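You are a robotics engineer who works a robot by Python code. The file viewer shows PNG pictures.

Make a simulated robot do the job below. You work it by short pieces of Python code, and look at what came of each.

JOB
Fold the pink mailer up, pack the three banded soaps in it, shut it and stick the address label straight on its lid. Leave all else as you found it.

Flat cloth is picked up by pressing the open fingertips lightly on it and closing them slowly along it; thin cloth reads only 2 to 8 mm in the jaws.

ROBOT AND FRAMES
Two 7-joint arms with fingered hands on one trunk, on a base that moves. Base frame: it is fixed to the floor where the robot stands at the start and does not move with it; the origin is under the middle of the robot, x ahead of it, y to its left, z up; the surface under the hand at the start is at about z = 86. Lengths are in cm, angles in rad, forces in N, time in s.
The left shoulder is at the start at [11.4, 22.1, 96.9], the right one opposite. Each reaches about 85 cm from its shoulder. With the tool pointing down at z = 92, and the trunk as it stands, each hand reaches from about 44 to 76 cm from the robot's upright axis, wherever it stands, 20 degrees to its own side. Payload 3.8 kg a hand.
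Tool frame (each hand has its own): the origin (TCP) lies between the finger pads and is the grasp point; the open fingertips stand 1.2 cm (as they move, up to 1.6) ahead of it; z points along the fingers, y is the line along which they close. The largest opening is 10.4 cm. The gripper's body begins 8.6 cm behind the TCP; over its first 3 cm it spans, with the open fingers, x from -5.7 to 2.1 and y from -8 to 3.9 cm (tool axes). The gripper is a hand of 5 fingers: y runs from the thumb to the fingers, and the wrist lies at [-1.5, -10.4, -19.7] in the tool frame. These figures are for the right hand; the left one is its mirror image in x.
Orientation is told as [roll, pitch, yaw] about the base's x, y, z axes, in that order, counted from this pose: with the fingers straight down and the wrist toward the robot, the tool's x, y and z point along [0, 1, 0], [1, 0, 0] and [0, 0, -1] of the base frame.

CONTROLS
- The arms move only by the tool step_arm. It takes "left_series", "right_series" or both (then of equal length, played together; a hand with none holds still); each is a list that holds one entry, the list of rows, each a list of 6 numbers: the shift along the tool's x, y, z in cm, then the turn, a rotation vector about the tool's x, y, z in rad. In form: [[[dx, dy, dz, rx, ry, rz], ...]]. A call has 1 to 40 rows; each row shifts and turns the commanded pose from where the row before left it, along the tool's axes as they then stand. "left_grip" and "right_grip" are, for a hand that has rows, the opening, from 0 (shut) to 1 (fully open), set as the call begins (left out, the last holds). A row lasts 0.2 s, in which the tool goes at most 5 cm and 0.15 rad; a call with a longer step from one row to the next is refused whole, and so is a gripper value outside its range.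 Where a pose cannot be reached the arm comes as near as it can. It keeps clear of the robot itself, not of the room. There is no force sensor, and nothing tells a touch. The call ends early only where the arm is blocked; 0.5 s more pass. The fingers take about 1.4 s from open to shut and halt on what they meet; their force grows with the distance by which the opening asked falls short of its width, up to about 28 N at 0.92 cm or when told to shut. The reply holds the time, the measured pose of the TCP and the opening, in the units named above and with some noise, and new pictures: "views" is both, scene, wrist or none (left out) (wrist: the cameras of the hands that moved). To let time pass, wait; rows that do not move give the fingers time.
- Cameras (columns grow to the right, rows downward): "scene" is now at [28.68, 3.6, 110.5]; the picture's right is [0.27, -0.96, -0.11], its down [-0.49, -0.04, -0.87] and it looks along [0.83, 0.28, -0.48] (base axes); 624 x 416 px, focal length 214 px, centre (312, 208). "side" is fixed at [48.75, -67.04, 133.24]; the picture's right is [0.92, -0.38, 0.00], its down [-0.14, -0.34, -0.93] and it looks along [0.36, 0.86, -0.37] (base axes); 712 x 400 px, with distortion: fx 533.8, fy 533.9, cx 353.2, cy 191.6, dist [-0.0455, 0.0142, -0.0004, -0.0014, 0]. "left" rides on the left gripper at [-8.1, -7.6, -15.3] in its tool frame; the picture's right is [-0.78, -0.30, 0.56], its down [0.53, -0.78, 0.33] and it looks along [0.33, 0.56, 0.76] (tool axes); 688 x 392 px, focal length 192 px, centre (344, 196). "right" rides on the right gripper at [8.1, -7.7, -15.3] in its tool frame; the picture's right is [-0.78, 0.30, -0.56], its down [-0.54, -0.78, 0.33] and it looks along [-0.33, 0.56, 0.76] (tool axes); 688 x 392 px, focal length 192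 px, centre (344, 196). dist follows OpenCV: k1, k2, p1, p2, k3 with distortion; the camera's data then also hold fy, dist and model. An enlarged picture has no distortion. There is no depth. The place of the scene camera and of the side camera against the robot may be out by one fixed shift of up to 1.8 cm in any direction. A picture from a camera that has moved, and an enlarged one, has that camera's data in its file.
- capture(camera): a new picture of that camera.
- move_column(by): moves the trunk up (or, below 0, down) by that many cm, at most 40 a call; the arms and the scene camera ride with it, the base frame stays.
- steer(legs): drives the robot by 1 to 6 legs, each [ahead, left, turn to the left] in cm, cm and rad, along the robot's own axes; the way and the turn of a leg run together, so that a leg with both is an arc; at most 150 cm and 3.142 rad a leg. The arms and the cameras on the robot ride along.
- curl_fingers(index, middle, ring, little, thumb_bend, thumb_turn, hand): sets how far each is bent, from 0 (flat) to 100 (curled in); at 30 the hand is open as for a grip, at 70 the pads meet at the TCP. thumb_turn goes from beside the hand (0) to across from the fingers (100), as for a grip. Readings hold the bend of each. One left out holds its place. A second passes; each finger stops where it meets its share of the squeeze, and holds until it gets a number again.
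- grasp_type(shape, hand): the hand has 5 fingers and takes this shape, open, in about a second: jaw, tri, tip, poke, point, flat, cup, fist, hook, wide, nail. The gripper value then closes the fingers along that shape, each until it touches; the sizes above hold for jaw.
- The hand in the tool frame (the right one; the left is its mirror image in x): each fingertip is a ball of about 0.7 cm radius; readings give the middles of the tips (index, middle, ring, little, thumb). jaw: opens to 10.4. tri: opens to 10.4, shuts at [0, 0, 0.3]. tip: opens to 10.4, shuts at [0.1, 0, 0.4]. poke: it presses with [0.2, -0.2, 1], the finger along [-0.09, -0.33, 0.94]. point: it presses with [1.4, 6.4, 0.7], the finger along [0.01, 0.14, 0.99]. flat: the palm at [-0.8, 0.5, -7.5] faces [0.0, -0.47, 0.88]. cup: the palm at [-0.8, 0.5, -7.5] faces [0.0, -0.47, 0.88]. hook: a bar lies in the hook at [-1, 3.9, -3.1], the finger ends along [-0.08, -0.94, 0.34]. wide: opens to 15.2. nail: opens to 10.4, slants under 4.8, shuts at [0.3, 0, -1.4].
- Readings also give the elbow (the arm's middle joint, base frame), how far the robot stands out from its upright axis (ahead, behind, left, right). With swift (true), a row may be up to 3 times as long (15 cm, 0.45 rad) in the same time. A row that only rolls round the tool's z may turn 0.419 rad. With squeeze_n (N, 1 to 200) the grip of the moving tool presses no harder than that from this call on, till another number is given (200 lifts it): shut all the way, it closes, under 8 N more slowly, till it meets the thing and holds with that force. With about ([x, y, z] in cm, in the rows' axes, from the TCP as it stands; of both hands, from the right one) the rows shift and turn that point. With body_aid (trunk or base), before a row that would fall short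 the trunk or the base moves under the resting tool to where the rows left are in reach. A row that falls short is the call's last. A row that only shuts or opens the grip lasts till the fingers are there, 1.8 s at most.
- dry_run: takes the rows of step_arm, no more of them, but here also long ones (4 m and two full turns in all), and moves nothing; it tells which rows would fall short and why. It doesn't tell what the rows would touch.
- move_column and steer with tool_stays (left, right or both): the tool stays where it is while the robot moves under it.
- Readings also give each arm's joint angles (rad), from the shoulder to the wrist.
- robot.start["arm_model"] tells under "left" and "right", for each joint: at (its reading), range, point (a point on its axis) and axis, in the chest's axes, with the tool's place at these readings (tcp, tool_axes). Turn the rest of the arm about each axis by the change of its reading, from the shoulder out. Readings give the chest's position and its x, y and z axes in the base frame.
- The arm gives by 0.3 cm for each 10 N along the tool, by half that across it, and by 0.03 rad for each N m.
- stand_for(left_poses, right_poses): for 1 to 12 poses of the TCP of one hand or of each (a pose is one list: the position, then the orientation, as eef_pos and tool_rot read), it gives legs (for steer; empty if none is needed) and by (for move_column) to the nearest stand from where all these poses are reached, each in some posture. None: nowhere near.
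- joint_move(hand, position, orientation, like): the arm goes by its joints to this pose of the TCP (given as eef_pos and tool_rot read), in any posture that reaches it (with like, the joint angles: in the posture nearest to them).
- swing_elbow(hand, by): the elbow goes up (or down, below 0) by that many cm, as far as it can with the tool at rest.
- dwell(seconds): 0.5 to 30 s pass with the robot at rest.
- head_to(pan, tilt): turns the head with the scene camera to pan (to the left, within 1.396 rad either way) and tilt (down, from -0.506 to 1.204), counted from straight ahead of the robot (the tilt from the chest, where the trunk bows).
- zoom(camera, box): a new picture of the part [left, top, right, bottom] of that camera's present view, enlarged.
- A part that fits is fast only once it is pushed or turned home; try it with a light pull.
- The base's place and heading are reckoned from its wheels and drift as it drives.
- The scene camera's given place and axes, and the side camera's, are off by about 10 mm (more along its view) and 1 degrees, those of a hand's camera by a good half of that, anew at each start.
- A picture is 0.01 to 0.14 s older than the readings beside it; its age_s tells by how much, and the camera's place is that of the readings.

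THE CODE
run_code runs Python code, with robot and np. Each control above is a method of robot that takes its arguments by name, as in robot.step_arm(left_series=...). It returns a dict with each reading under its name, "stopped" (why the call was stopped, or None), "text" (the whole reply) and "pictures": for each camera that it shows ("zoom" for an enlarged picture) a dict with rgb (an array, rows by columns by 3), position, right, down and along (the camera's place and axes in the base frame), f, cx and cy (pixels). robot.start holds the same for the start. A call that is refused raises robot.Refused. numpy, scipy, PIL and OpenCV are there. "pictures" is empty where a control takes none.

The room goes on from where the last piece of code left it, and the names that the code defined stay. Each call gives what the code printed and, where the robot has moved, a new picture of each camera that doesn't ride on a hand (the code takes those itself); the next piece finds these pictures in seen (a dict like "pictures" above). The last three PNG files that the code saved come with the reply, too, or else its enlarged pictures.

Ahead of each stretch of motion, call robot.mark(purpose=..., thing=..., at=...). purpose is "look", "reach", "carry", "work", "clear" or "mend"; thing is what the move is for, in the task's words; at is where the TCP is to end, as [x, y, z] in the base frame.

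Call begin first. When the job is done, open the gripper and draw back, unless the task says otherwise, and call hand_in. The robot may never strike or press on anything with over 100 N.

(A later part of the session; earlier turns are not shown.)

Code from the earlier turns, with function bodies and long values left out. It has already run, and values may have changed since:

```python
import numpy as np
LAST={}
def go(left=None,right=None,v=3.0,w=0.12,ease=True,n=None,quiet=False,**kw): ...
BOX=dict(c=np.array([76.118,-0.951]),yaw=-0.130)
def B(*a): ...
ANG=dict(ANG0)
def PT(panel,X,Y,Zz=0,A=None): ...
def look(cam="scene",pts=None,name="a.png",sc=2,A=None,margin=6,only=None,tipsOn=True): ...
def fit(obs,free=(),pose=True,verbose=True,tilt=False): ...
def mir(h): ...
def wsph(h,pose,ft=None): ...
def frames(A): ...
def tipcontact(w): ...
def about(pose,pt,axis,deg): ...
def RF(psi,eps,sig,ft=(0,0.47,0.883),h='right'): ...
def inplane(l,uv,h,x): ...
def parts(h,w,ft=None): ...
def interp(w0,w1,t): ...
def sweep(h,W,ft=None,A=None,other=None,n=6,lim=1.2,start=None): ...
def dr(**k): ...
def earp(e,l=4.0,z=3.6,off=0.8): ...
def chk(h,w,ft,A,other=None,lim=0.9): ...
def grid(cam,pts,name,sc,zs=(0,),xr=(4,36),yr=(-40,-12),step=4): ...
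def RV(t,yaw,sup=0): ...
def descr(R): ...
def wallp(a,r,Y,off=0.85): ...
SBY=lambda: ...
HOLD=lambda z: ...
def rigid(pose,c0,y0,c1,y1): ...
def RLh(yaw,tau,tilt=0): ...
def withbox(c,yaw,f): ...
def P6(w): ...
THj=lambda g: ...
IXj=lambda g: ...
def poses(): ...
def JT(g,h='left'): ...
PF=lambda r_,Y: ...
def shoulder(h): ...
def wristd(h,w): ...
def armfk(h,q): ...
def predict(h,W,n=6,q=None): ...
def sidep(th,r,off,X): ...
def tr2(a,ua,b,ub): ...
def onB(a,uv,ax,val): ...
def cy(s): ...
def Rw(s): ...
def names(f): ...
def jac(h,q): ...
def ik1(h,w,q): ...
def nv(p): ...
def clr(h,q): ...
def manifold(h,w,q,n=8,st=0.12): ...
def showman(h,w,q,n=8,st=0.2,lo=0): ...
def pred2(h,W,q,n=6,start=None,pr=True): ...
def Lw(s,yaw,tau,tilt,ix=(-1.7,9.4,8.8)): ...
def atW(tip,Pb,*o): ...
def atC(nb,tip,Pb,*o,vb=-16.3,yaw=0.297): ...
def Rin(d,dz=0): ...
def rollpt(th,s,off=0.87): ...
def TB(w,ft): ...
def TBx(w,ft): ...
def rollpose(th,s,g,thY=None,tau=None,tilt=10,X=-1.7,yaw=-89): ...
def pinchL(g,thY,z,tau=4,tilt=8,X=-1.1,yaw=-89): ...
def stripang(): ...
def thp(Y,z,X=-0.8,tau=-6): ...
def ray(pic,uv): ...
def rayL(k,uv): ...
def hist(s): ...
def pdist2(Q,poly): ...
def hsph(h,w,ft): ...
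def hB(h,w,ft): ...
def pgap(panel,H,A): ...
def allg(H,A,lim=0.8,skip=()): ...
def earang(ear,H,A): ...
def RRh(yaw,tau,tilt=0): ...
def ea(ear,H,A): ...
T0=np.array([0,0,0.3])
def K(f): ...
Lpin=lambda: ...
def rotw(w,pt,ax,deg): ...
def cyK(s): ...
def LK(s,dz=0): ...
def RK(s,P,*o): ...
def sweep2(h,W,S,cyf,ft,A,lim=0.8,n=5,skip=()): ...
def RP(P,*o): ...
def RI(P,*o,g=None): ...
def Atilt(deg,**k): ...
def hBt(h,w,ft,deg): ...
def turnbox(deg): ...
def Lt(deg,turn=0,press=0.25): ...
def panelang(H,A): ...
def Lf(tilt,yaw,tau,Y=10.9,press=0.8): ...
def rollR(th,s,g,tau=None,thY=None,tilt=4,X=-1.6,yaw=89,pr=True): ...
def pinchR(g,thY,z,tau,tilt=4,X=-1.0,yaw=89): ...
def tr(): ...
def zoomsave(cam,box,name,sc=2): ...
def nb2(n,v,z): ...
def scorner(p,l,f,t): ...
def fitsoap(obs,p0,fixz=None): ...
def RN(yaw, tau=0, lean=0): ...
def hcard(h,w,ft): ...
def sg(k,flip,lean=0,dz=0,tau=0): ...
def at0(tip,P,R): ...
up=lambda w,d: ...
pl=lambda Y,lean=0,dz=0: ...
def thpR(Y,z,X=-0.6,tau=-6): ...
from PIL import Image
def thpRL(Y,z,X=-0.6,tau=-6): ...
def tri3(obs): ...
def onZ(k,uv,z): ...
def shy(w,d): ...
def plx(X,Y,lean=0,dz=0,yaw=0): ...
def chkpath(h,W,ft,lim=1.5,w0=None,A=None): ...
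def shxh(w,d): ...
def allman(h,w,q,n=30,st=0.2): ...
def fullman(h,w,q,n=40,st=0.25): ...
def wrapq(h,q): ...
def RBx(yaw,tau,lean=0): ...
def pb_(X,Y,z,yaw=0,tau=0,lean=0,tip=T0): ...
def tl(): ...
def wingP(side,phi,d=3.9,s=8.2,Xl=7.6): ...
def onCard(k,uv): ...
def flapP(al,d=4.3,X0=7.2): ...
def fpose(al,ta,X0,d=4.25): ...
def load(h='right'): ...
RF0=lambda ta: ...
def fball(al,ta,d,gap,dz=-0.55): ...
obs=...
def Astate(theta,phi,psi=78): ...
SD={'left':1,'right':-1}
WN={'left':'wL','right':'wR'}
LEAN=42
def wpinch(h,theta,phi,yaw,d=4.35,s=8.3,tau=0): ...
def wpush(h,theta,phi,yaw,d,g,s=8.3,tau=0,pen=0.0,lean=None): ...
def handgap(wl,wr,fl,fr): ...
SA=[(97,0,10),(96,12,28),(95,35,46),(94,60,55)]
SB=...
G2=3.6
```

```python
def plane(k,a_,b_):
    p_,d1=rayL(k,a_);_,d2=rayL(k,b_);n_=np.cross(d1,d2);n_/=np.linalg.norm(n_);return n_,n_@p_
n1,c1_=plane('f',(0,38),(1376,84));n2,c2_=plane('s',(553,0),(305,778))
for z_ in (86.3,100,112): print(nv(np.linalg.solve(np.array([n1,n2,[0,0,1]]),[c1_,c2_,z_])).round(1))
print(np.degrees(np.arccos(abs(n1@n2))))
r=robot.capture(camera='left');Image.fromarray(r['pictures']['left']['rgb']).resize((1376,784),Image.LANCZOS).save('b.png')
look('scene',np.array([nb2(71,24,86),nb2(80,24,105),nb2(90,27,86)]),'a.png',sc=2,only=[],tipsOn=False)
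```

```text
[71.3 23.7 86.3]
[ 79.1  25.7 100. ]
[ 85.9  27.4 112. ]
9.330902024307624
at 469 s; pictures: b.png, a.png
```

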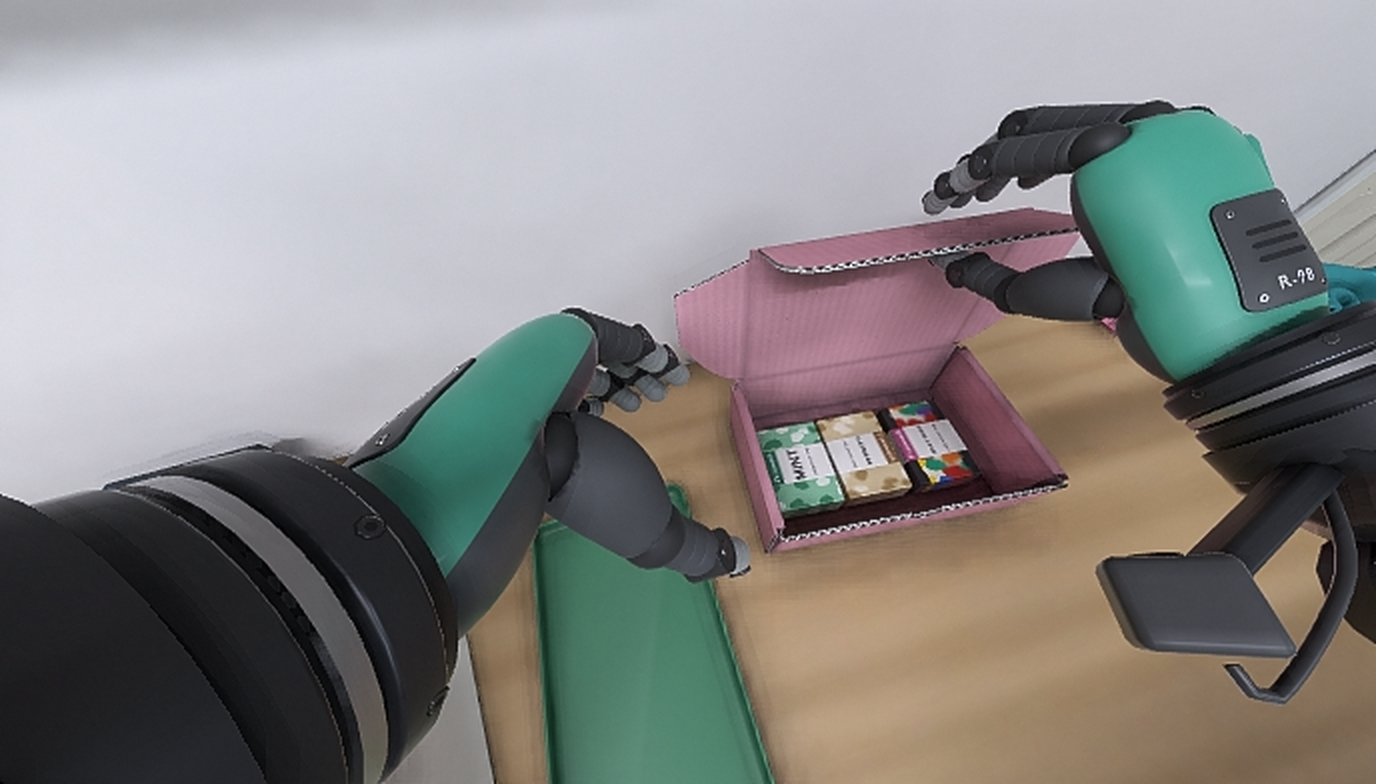

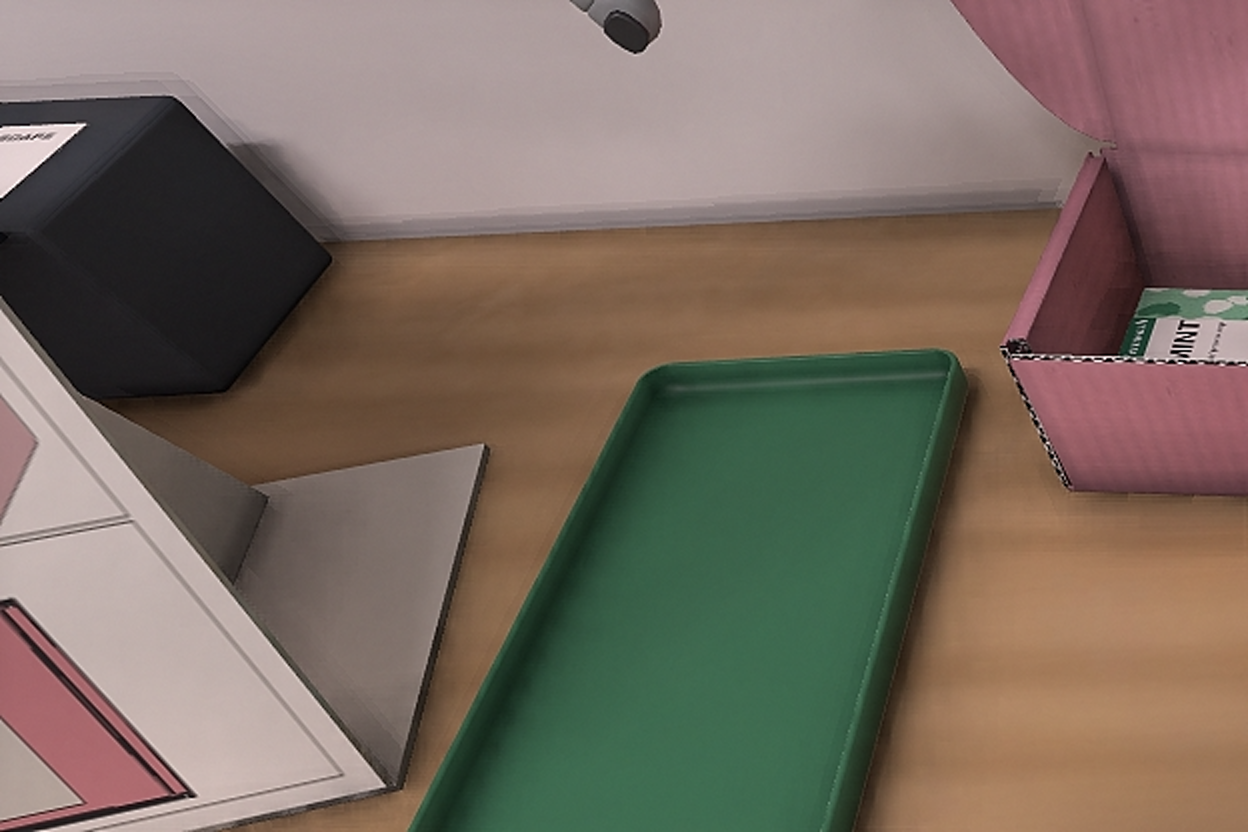

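```python
LEAN=40
def back(w,d): return (w[0]-w[1][:,2]*d,w[1])
PLw,PRw=wpinch('left',97,0,16),wpinch('right',97,0,16)
WLs=[pb_(1.5,18.3,18.6,8,0,36),back(PLw,6.0),back(PLw,3),PLw]
WRs=[pb_(1.0,-2.5,20.8,5,54,0),pb_(-1.0,-11,20.5,-2,30,-18),pb_(2.0,-18.3,19.3,-12,6,-36),back(PRw,6.0),back(PRw,3),PRw]
chkpath('left',WLs,JT(0.45),1.2);chkpath('right',WRs,JT(0.45,'right'),1.2)
pred2('left',WLs,np.array(LAST['left_joint angles']));pred2('right',WRs,np.array(LAST['right_joint angles']))
dr(left=WLs,right=WRs)
```

```text
{}
{}
{}
{}
{'flap': (1.2, 'middle')}
{'flap': (0.7, 'middle')}
{}
{}
{}
{}
0 el [ 56.8  33.5 105.9] wr [ 83.1  20.  120.4] [ 1.5   1.04 -0.85  1.61  1.49 -1.17  0.81] clr [9.  9.  3.9 9. ] 
1 el [ 59.6  30.8 105.9] wr [ 86.8  18.7 120.1] [ 1.55  0.9  -0.89  1.44  1.37 -1.13  0.91] clr [9.  9.  2.2 9. ] 
2 el [ 59.9  30.4 105.1] wr [ 87.1  16.8 117.8] [ 1.52  0.88 -0.91  1.46  1.33 -1.08  0.96] clr [9.  9.  2.1 9. ] 
3 el [ 60.3  29.8 104.2] wr [ 87.4  14.9 115.5] [ 1.48  0.86 -0.94  1.48  1.28 -1.03  1.  ] clr [9.  9.  2.2 9. ] 
0 el [ 59.3 -44.6 119.1] wr [ 68.3 -14.1 110.5] [ 2.2   0.42 -1.91  1.99  0.23 -1.42  1.87] clr [9. 9. 9. 9.] 
1 el [ 51.8 -54.7 118. ] wr [ 68.3 -26.2 117.8] [ 2.26  0.86 -1.8   2.11  0.74 -1.05  1.69] clr [9. 9. 9. 9.] 
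2 el [ 48.5 -57.8 115.6] wr [ 74.1 -37.5 119.9] [ 2.22  1.03 -1.76  1.88  1.32 -0.85  1.45] clr [9. 9. 9. 9.] 
3 el [ 51.7 -55.6 115.8] wr [ 79.6 -38.6 120.1] [ 2.16  0.9  -1.74  1.63  1.45 -0.83  1.41] clr [9. 9. 9. 9.] 
4 el [ 52.9 -54.8 115.4] wr [ 80.4 -36.8 117.8] [ 2.13  0.85 -1.77  1.62  1.39 -0.79  1.48] clr [9. 9. 9. 9.] 
5 el [ 54.1 -53.8 114.9] wr [ 81.1 -35.  115.5] [ 2.09  0.81 -1.79  1.61  1.32 -0.75  1.55] clr [9. 9. 9. 9.] 
every row is in reach
left fingertips at the last pose, as now bent (base frame): [[99.2, 34.2, 101.4], [98.6, 35.4, 100.3], [98.0, 36.8, 99.6], [97.0, 38.7, 99.7], [89.9, 30.1, 101.2]]
right fingertips at the last pose, as now bent (base frame): [[101.3, 4.2, 101.4], [101.1, 2.9, 100.3], [101.0, 1.4, 99.6], [101.1, -0.6, 99.6], [98.1, 3.9, 101.1]]
['every row is in reach']
at 469 s; pictures: scene, side
```

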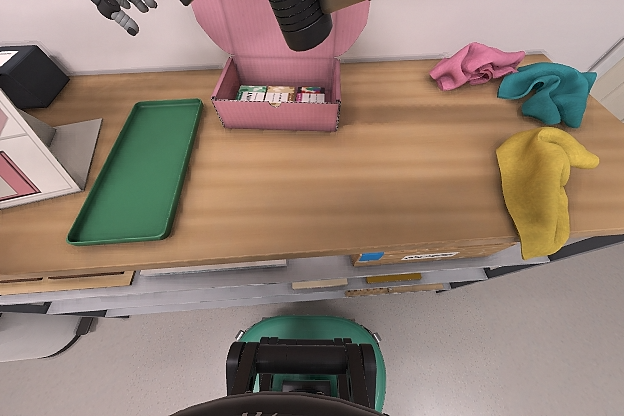

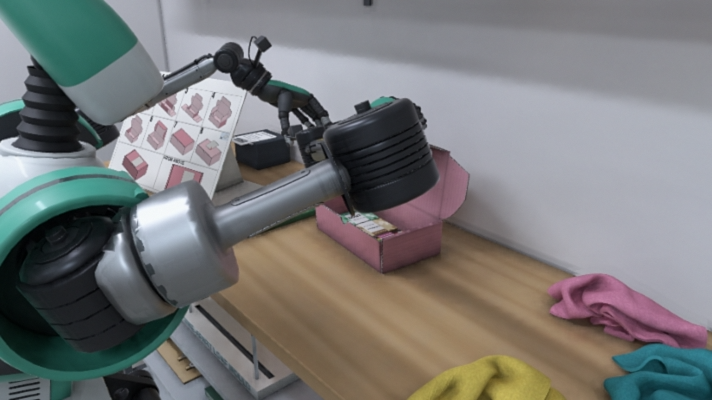

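```python
WRs=[pb_(0.0,-2.5,20.6,5,54,0),pb_(-2.5,-11,20.3,-2,30,-18),pb_(1.0,-18.5,19.3,-12,6,-36),back(PRw,6.0),back(PRw,3.2)]
chkpath('right',WRs,JT(0.45,'right'),1.2)
robot.mark(purpose='reach',thing='the two wings of the pink mailer\'s lid',at=PRw[0].tolist())
go(left=WLs[:2]+[back(PLw,3.2)],right=WRs,v=2.6,w=0.14,quiet=True,left_grip=4.6/10.4,right_grip=4.6/15.2); tl();tr()
pW=B(np.array([[10,-18,8],[10,18,8],[2,-18,22],[2,18,22]]))
look('left',pW,'a.png',sc=2,only=['flap','lid','wL','wR'],tipsOn=True)
look('right',pW,'b.png',sc=2,only=['flap','lid','wL','wR'],tipsOn=True)
```

```text
{'flap': (1.0, 'middle')}
{}
{}
{}
{}
[[10.56, 16.91, 17.47], [10.11, 18.22, 16.32], [9.76, 19.67, 15.49], [9.49, 21.65, 15.53], [4.59, 15.73, 17.15]] 4.56
[[10.69, -17.03, 17.5], [10.34, -18.18, 16.34], [10.02, -19.73, 15.69], [9.7, -21.63, 15.59], [4.75, -15.85, 17.25]] 4.59
at 473 s; pictures: scene, side, a.png, b.png
```

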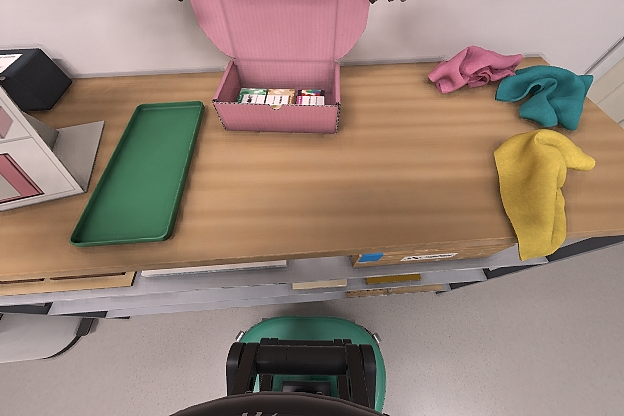

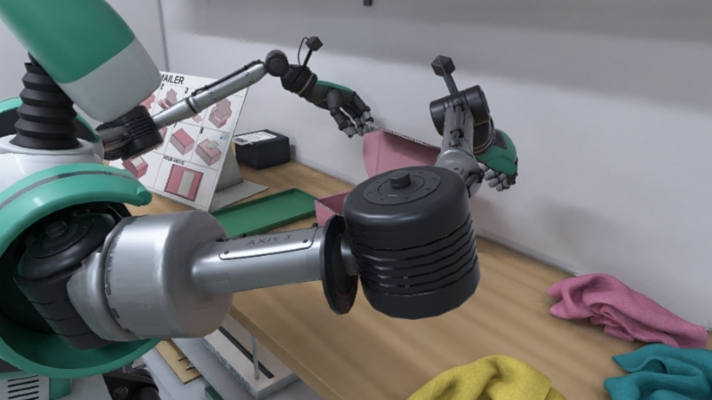

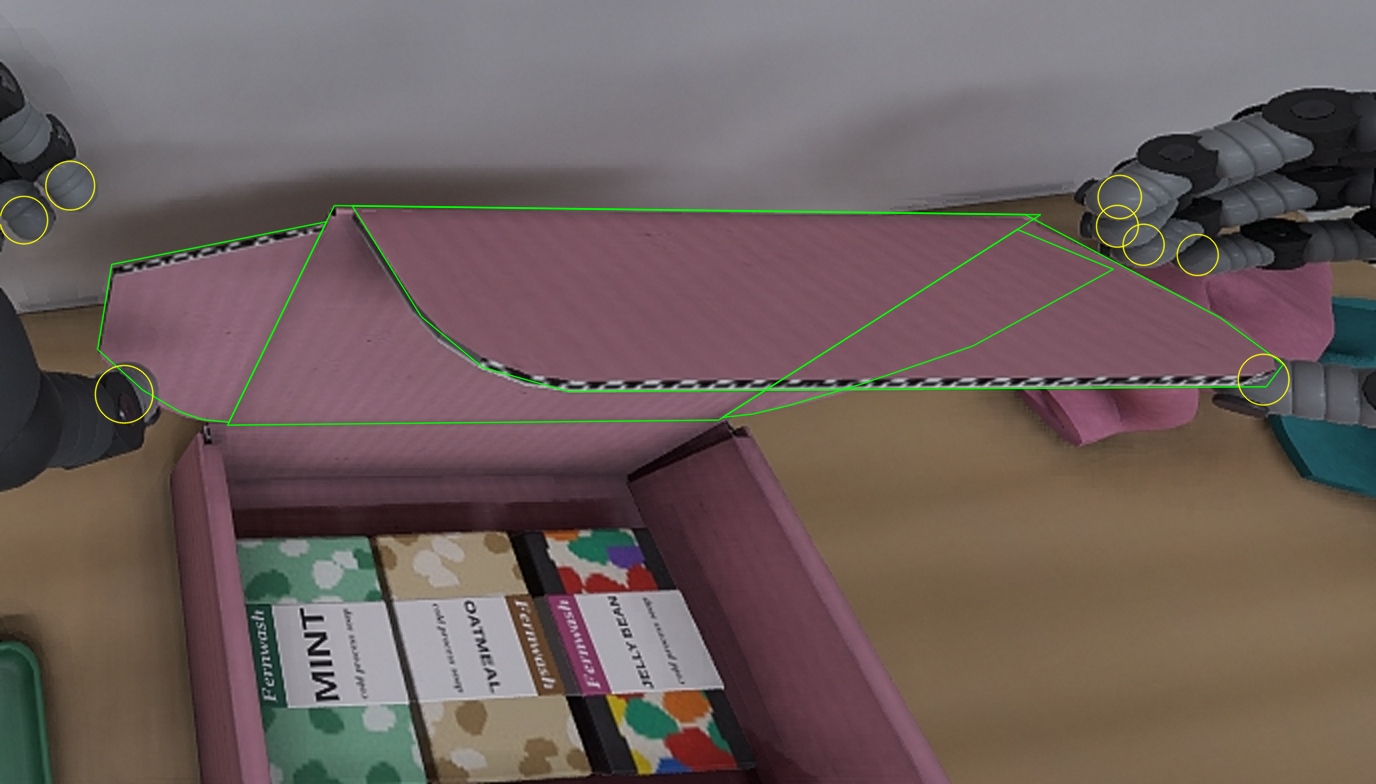

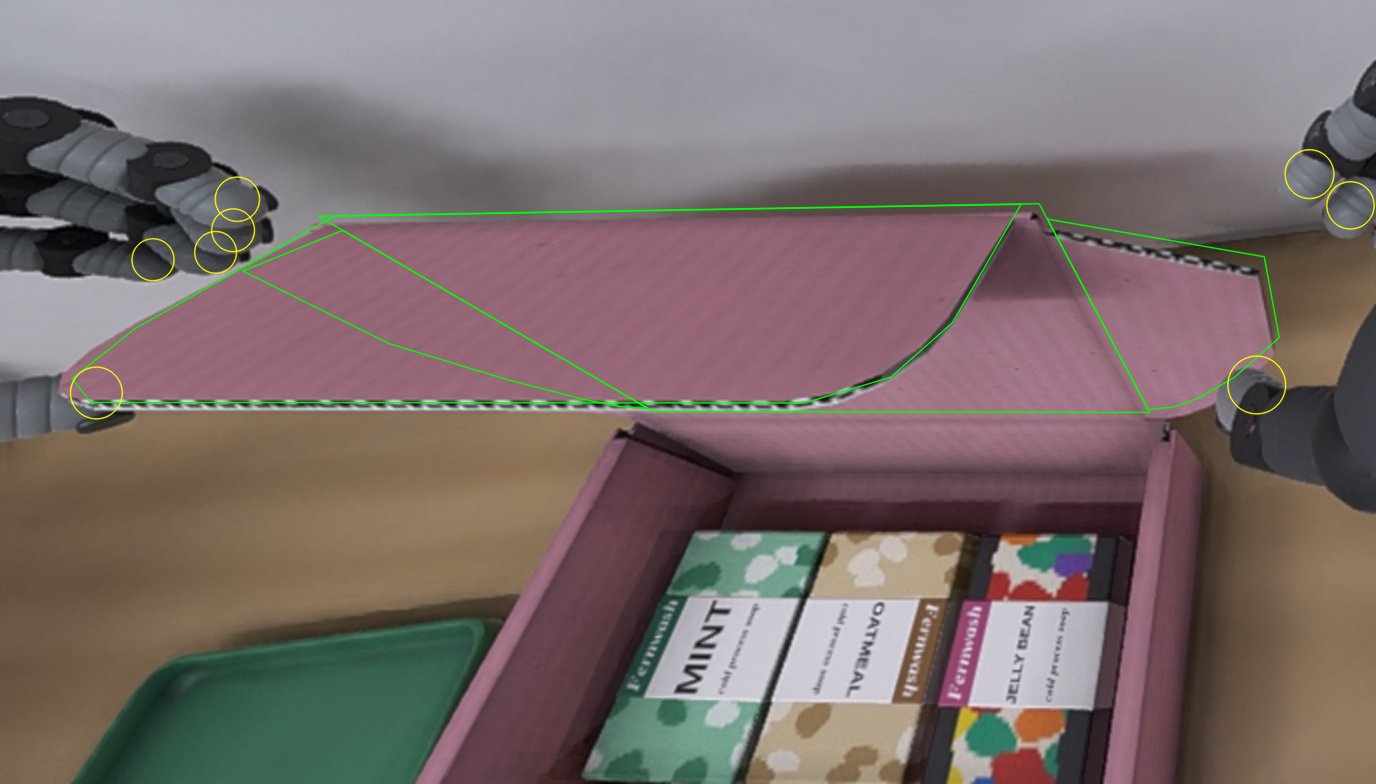

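```python
PLw,PRw=wpinch('left',96,0,16,4.25),wpinch('right',96,0,16,4.25)
go(left=[PLw],right=[PRw],v=1.2,quiet=True)
robot.mark(purpose='work',thing='the two wings of the pink mailer\'s lid: fold them in',at=wpinch('right',94,60,-(-55))[0].tolist())
go(left=[PLw],right=[PRw],n=1,quiet=True,left_grip=0.0,right_grip=0.0); tl();tr()
look('left',pW,'a.png',sc=2,only=['lid','wL','wR'],tipsOn=True)
look('right',pW,'b.png',sc=2,only=['lid','wL','wR'],tipsOn=True)
```

```text
[[8.59, 14.03, 15.1], [8.32, 15.37, 13.98], [7.32, 16.7, 13.21], [7.0, 18.56, 13.19], [7.15, 14.19, 14.77]] 0.0
[[8.64, -14.37, 14.82], [8.55, -15.27, 14.05], [7.56, -16.66, 13.17], [7.23, -18.67, 13.11], [7.47, -14.42, 14.86]] 0.17
at 477 s; pictures: scene, side, a.png, b.png
```

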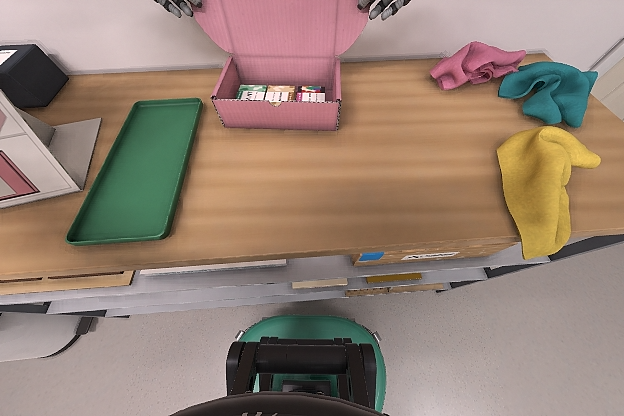

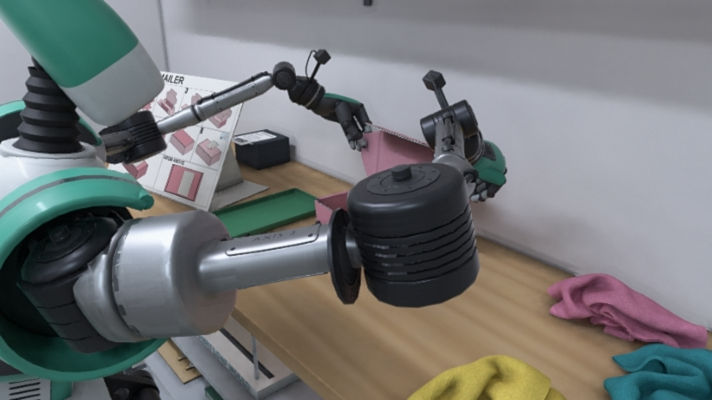

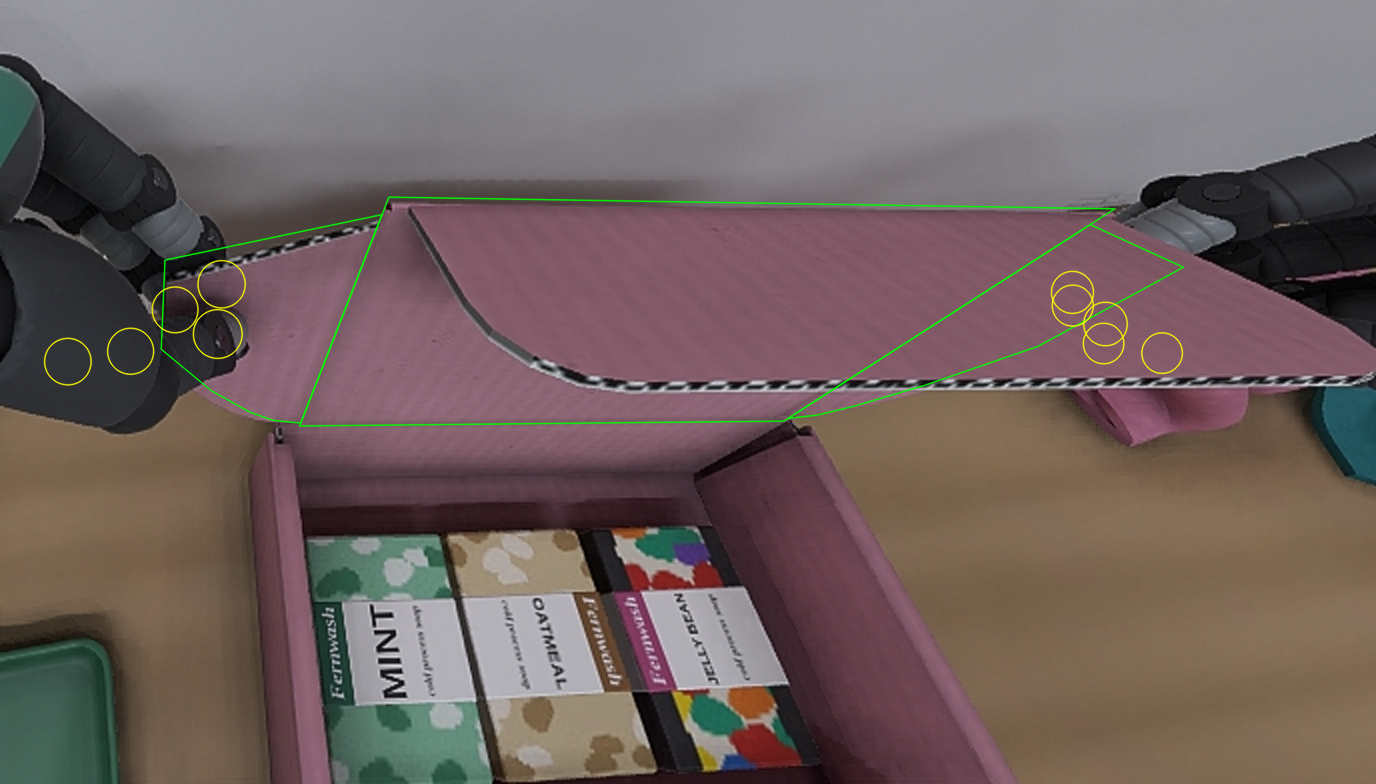

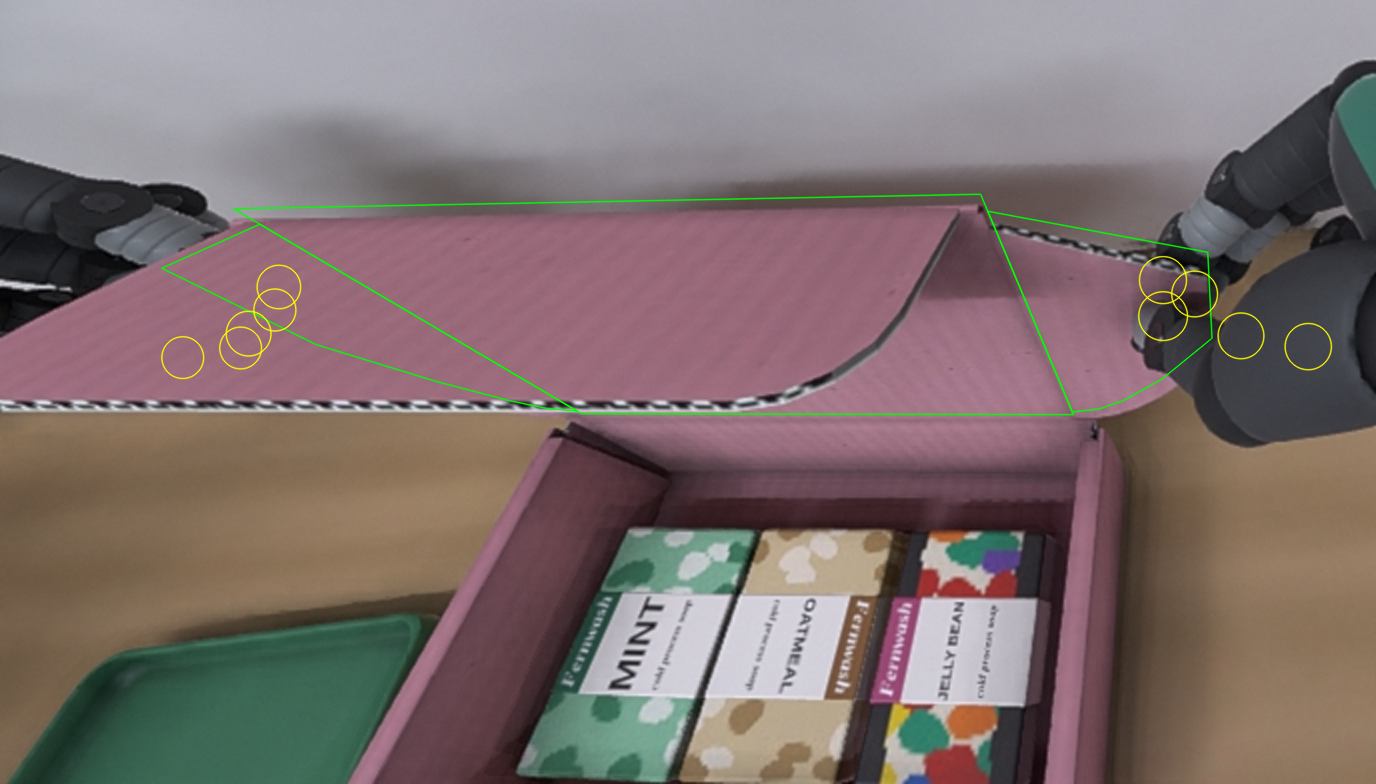

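```python
S1=[(96,8,32),(96,18,44),(95,32,50)]
def both(S,f,**k): return dict(left=[f('left',*a_,**k) for a_ in S],right=[f('right',*a_,**k) for a_ in S])
go(**both(S1,wpinch,d=4.25),v=0.8,w=0.09,quiet=True); tl();tr();print(load('left'),load('right'))
A1=Astate(95,32)
look('left',pW,'a.png',sc=2,A=A1,only=['lid','wL','wR','F'],tipsOn=False)
look('right',pW,'b.png',sc=2,A=A1,only=['lid','wL','wR','F'],tipsOn=False)
look('scene',B(np.array([[-7.5,-15,0],[-7.5,15,7],[9,16,16],[9,-16,16],[-7.5,15,0]])),'c.png',sc=2,A=A1,only=['lid','wL','wR','F'],tipsOn=False)
```

```text
[[6.38, 13.79, 15.28], [5.69, 14.89, 14.07], [3.91, 15.45, 13.39], [2.6, 16.81, 13.37], [5.1, 13.24, 14.96]] 0.0
[[6.32, -13.95, 15.3], [5.48, -15.09, 14.1], [3.98, -15.55, 13.37], [2.6, -16.94, 13.31], [5.06, -13.62, 14.92]] 0.08
(array([-0.02,  0.17, -0.02]), array([8., 8., 1.])) (array([-0.1 ,  0.08, -0.01]), array([-1., -8., -4.]))
at 479 s; pictures: scene, side, a.png, b.png, c.png
```

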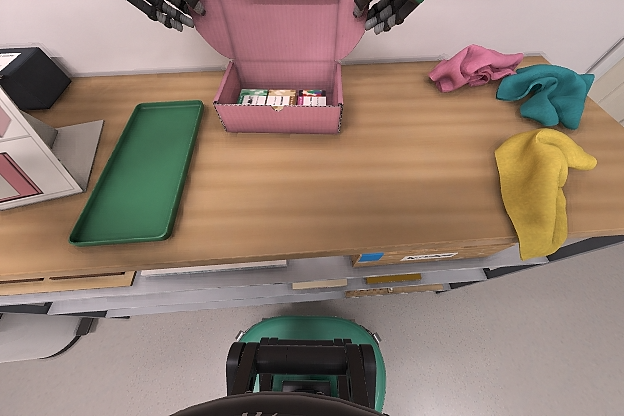

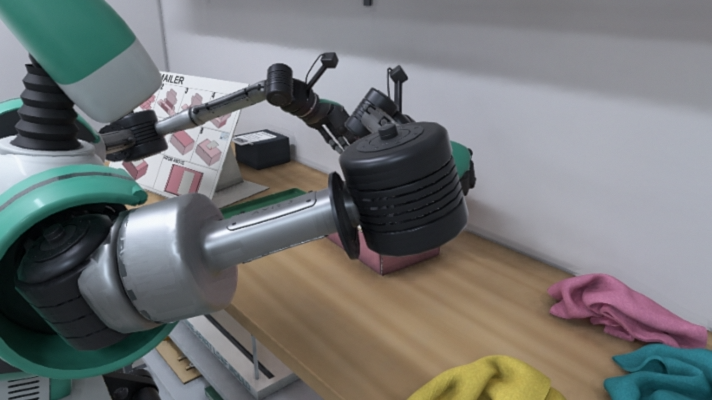

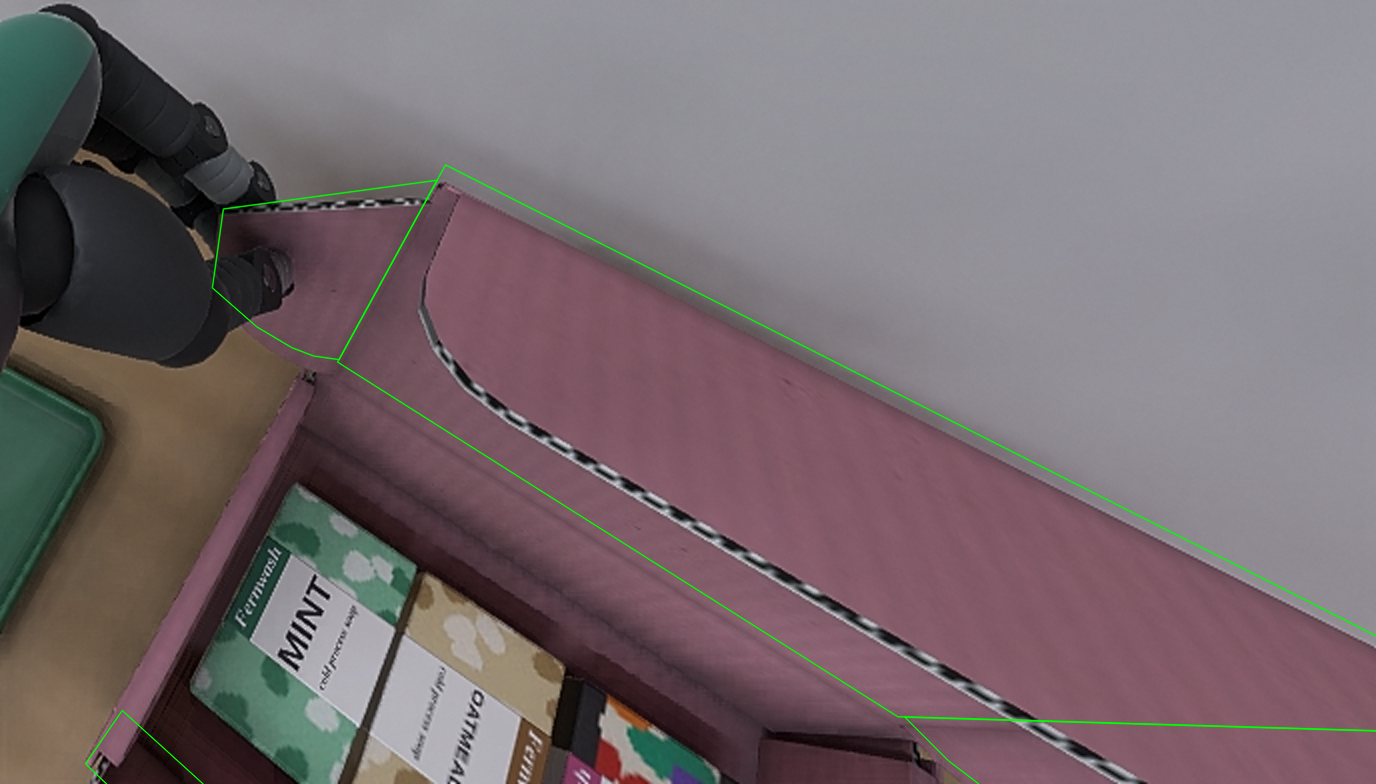

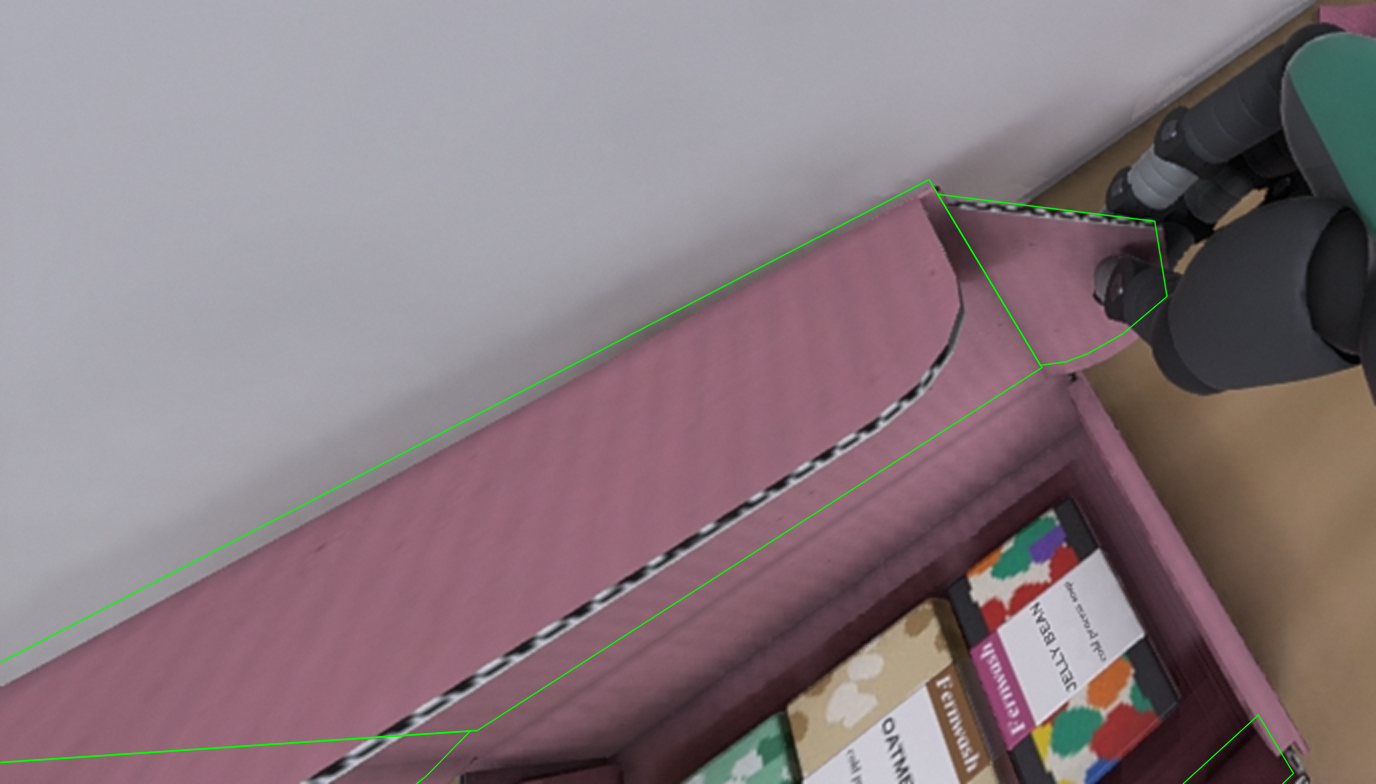

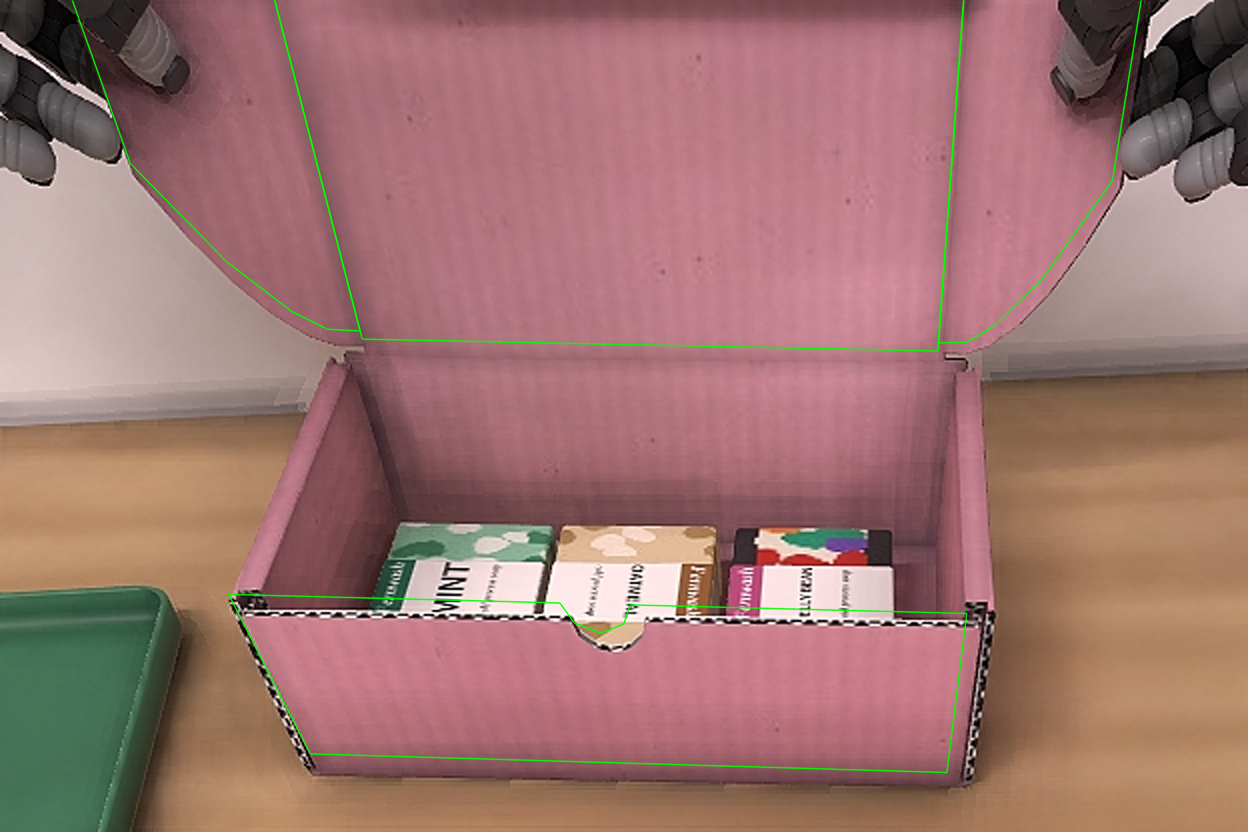

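```python
S2=[(94,48,52),(94,65,52)]
go(**both(S2,wpinch,d=4.2),v=0.7,w=0.09,quiet=True); tl();tr();print(load('left'),load('right'))
A1=Astate(94,65)
pW2=B(np.array([[10,-15,8],[10,15,8],[0,-15,20],[0,15,20],[-7,12,6],[-7,-12,6]]))
look('left',pW2,'a.png',sc=2,A=A1,only=['lid','wL','wR','F'],tipsOn=False)
look('right',pW2,'b.png',sc=2,A=A1,only=['lid','wL','wR','F'],tipsOn=False)
pS=B(np.array([[-7.5,-15,0],[-7.5,15,7],[9,16,16],[9,-16,16],[-7.5,15,0]]))
look('scene',pS,'c.png',sc=2,A=A1,only=['lid','wL','wR','F'],tipsOn=False)
```

```text
[[4.83, 12.37, 15.24], [3.71, 13.01, 14.23], [2.06, 13.44, 13.47], [0.81, 14.98, 13.38], [3.63, 11.52, 15.06]] 0.07
[[4.56, -12.52, 15.16], [3.77, -12.88, 14.42], [2.34, -13.86, 13.46], [0.9, -15.18, 13.39], [3.81, -11.66, 15.19]] 0.12
(array([ 0.07,  0.27, -0.01]), array([ 8., 17., -3.])) (array([-0.11,  0.32, -0.04]), array([  8., -21.,  -4.]))
at 480 s; pictures: scene, side, a.png, b.png, c.png
```

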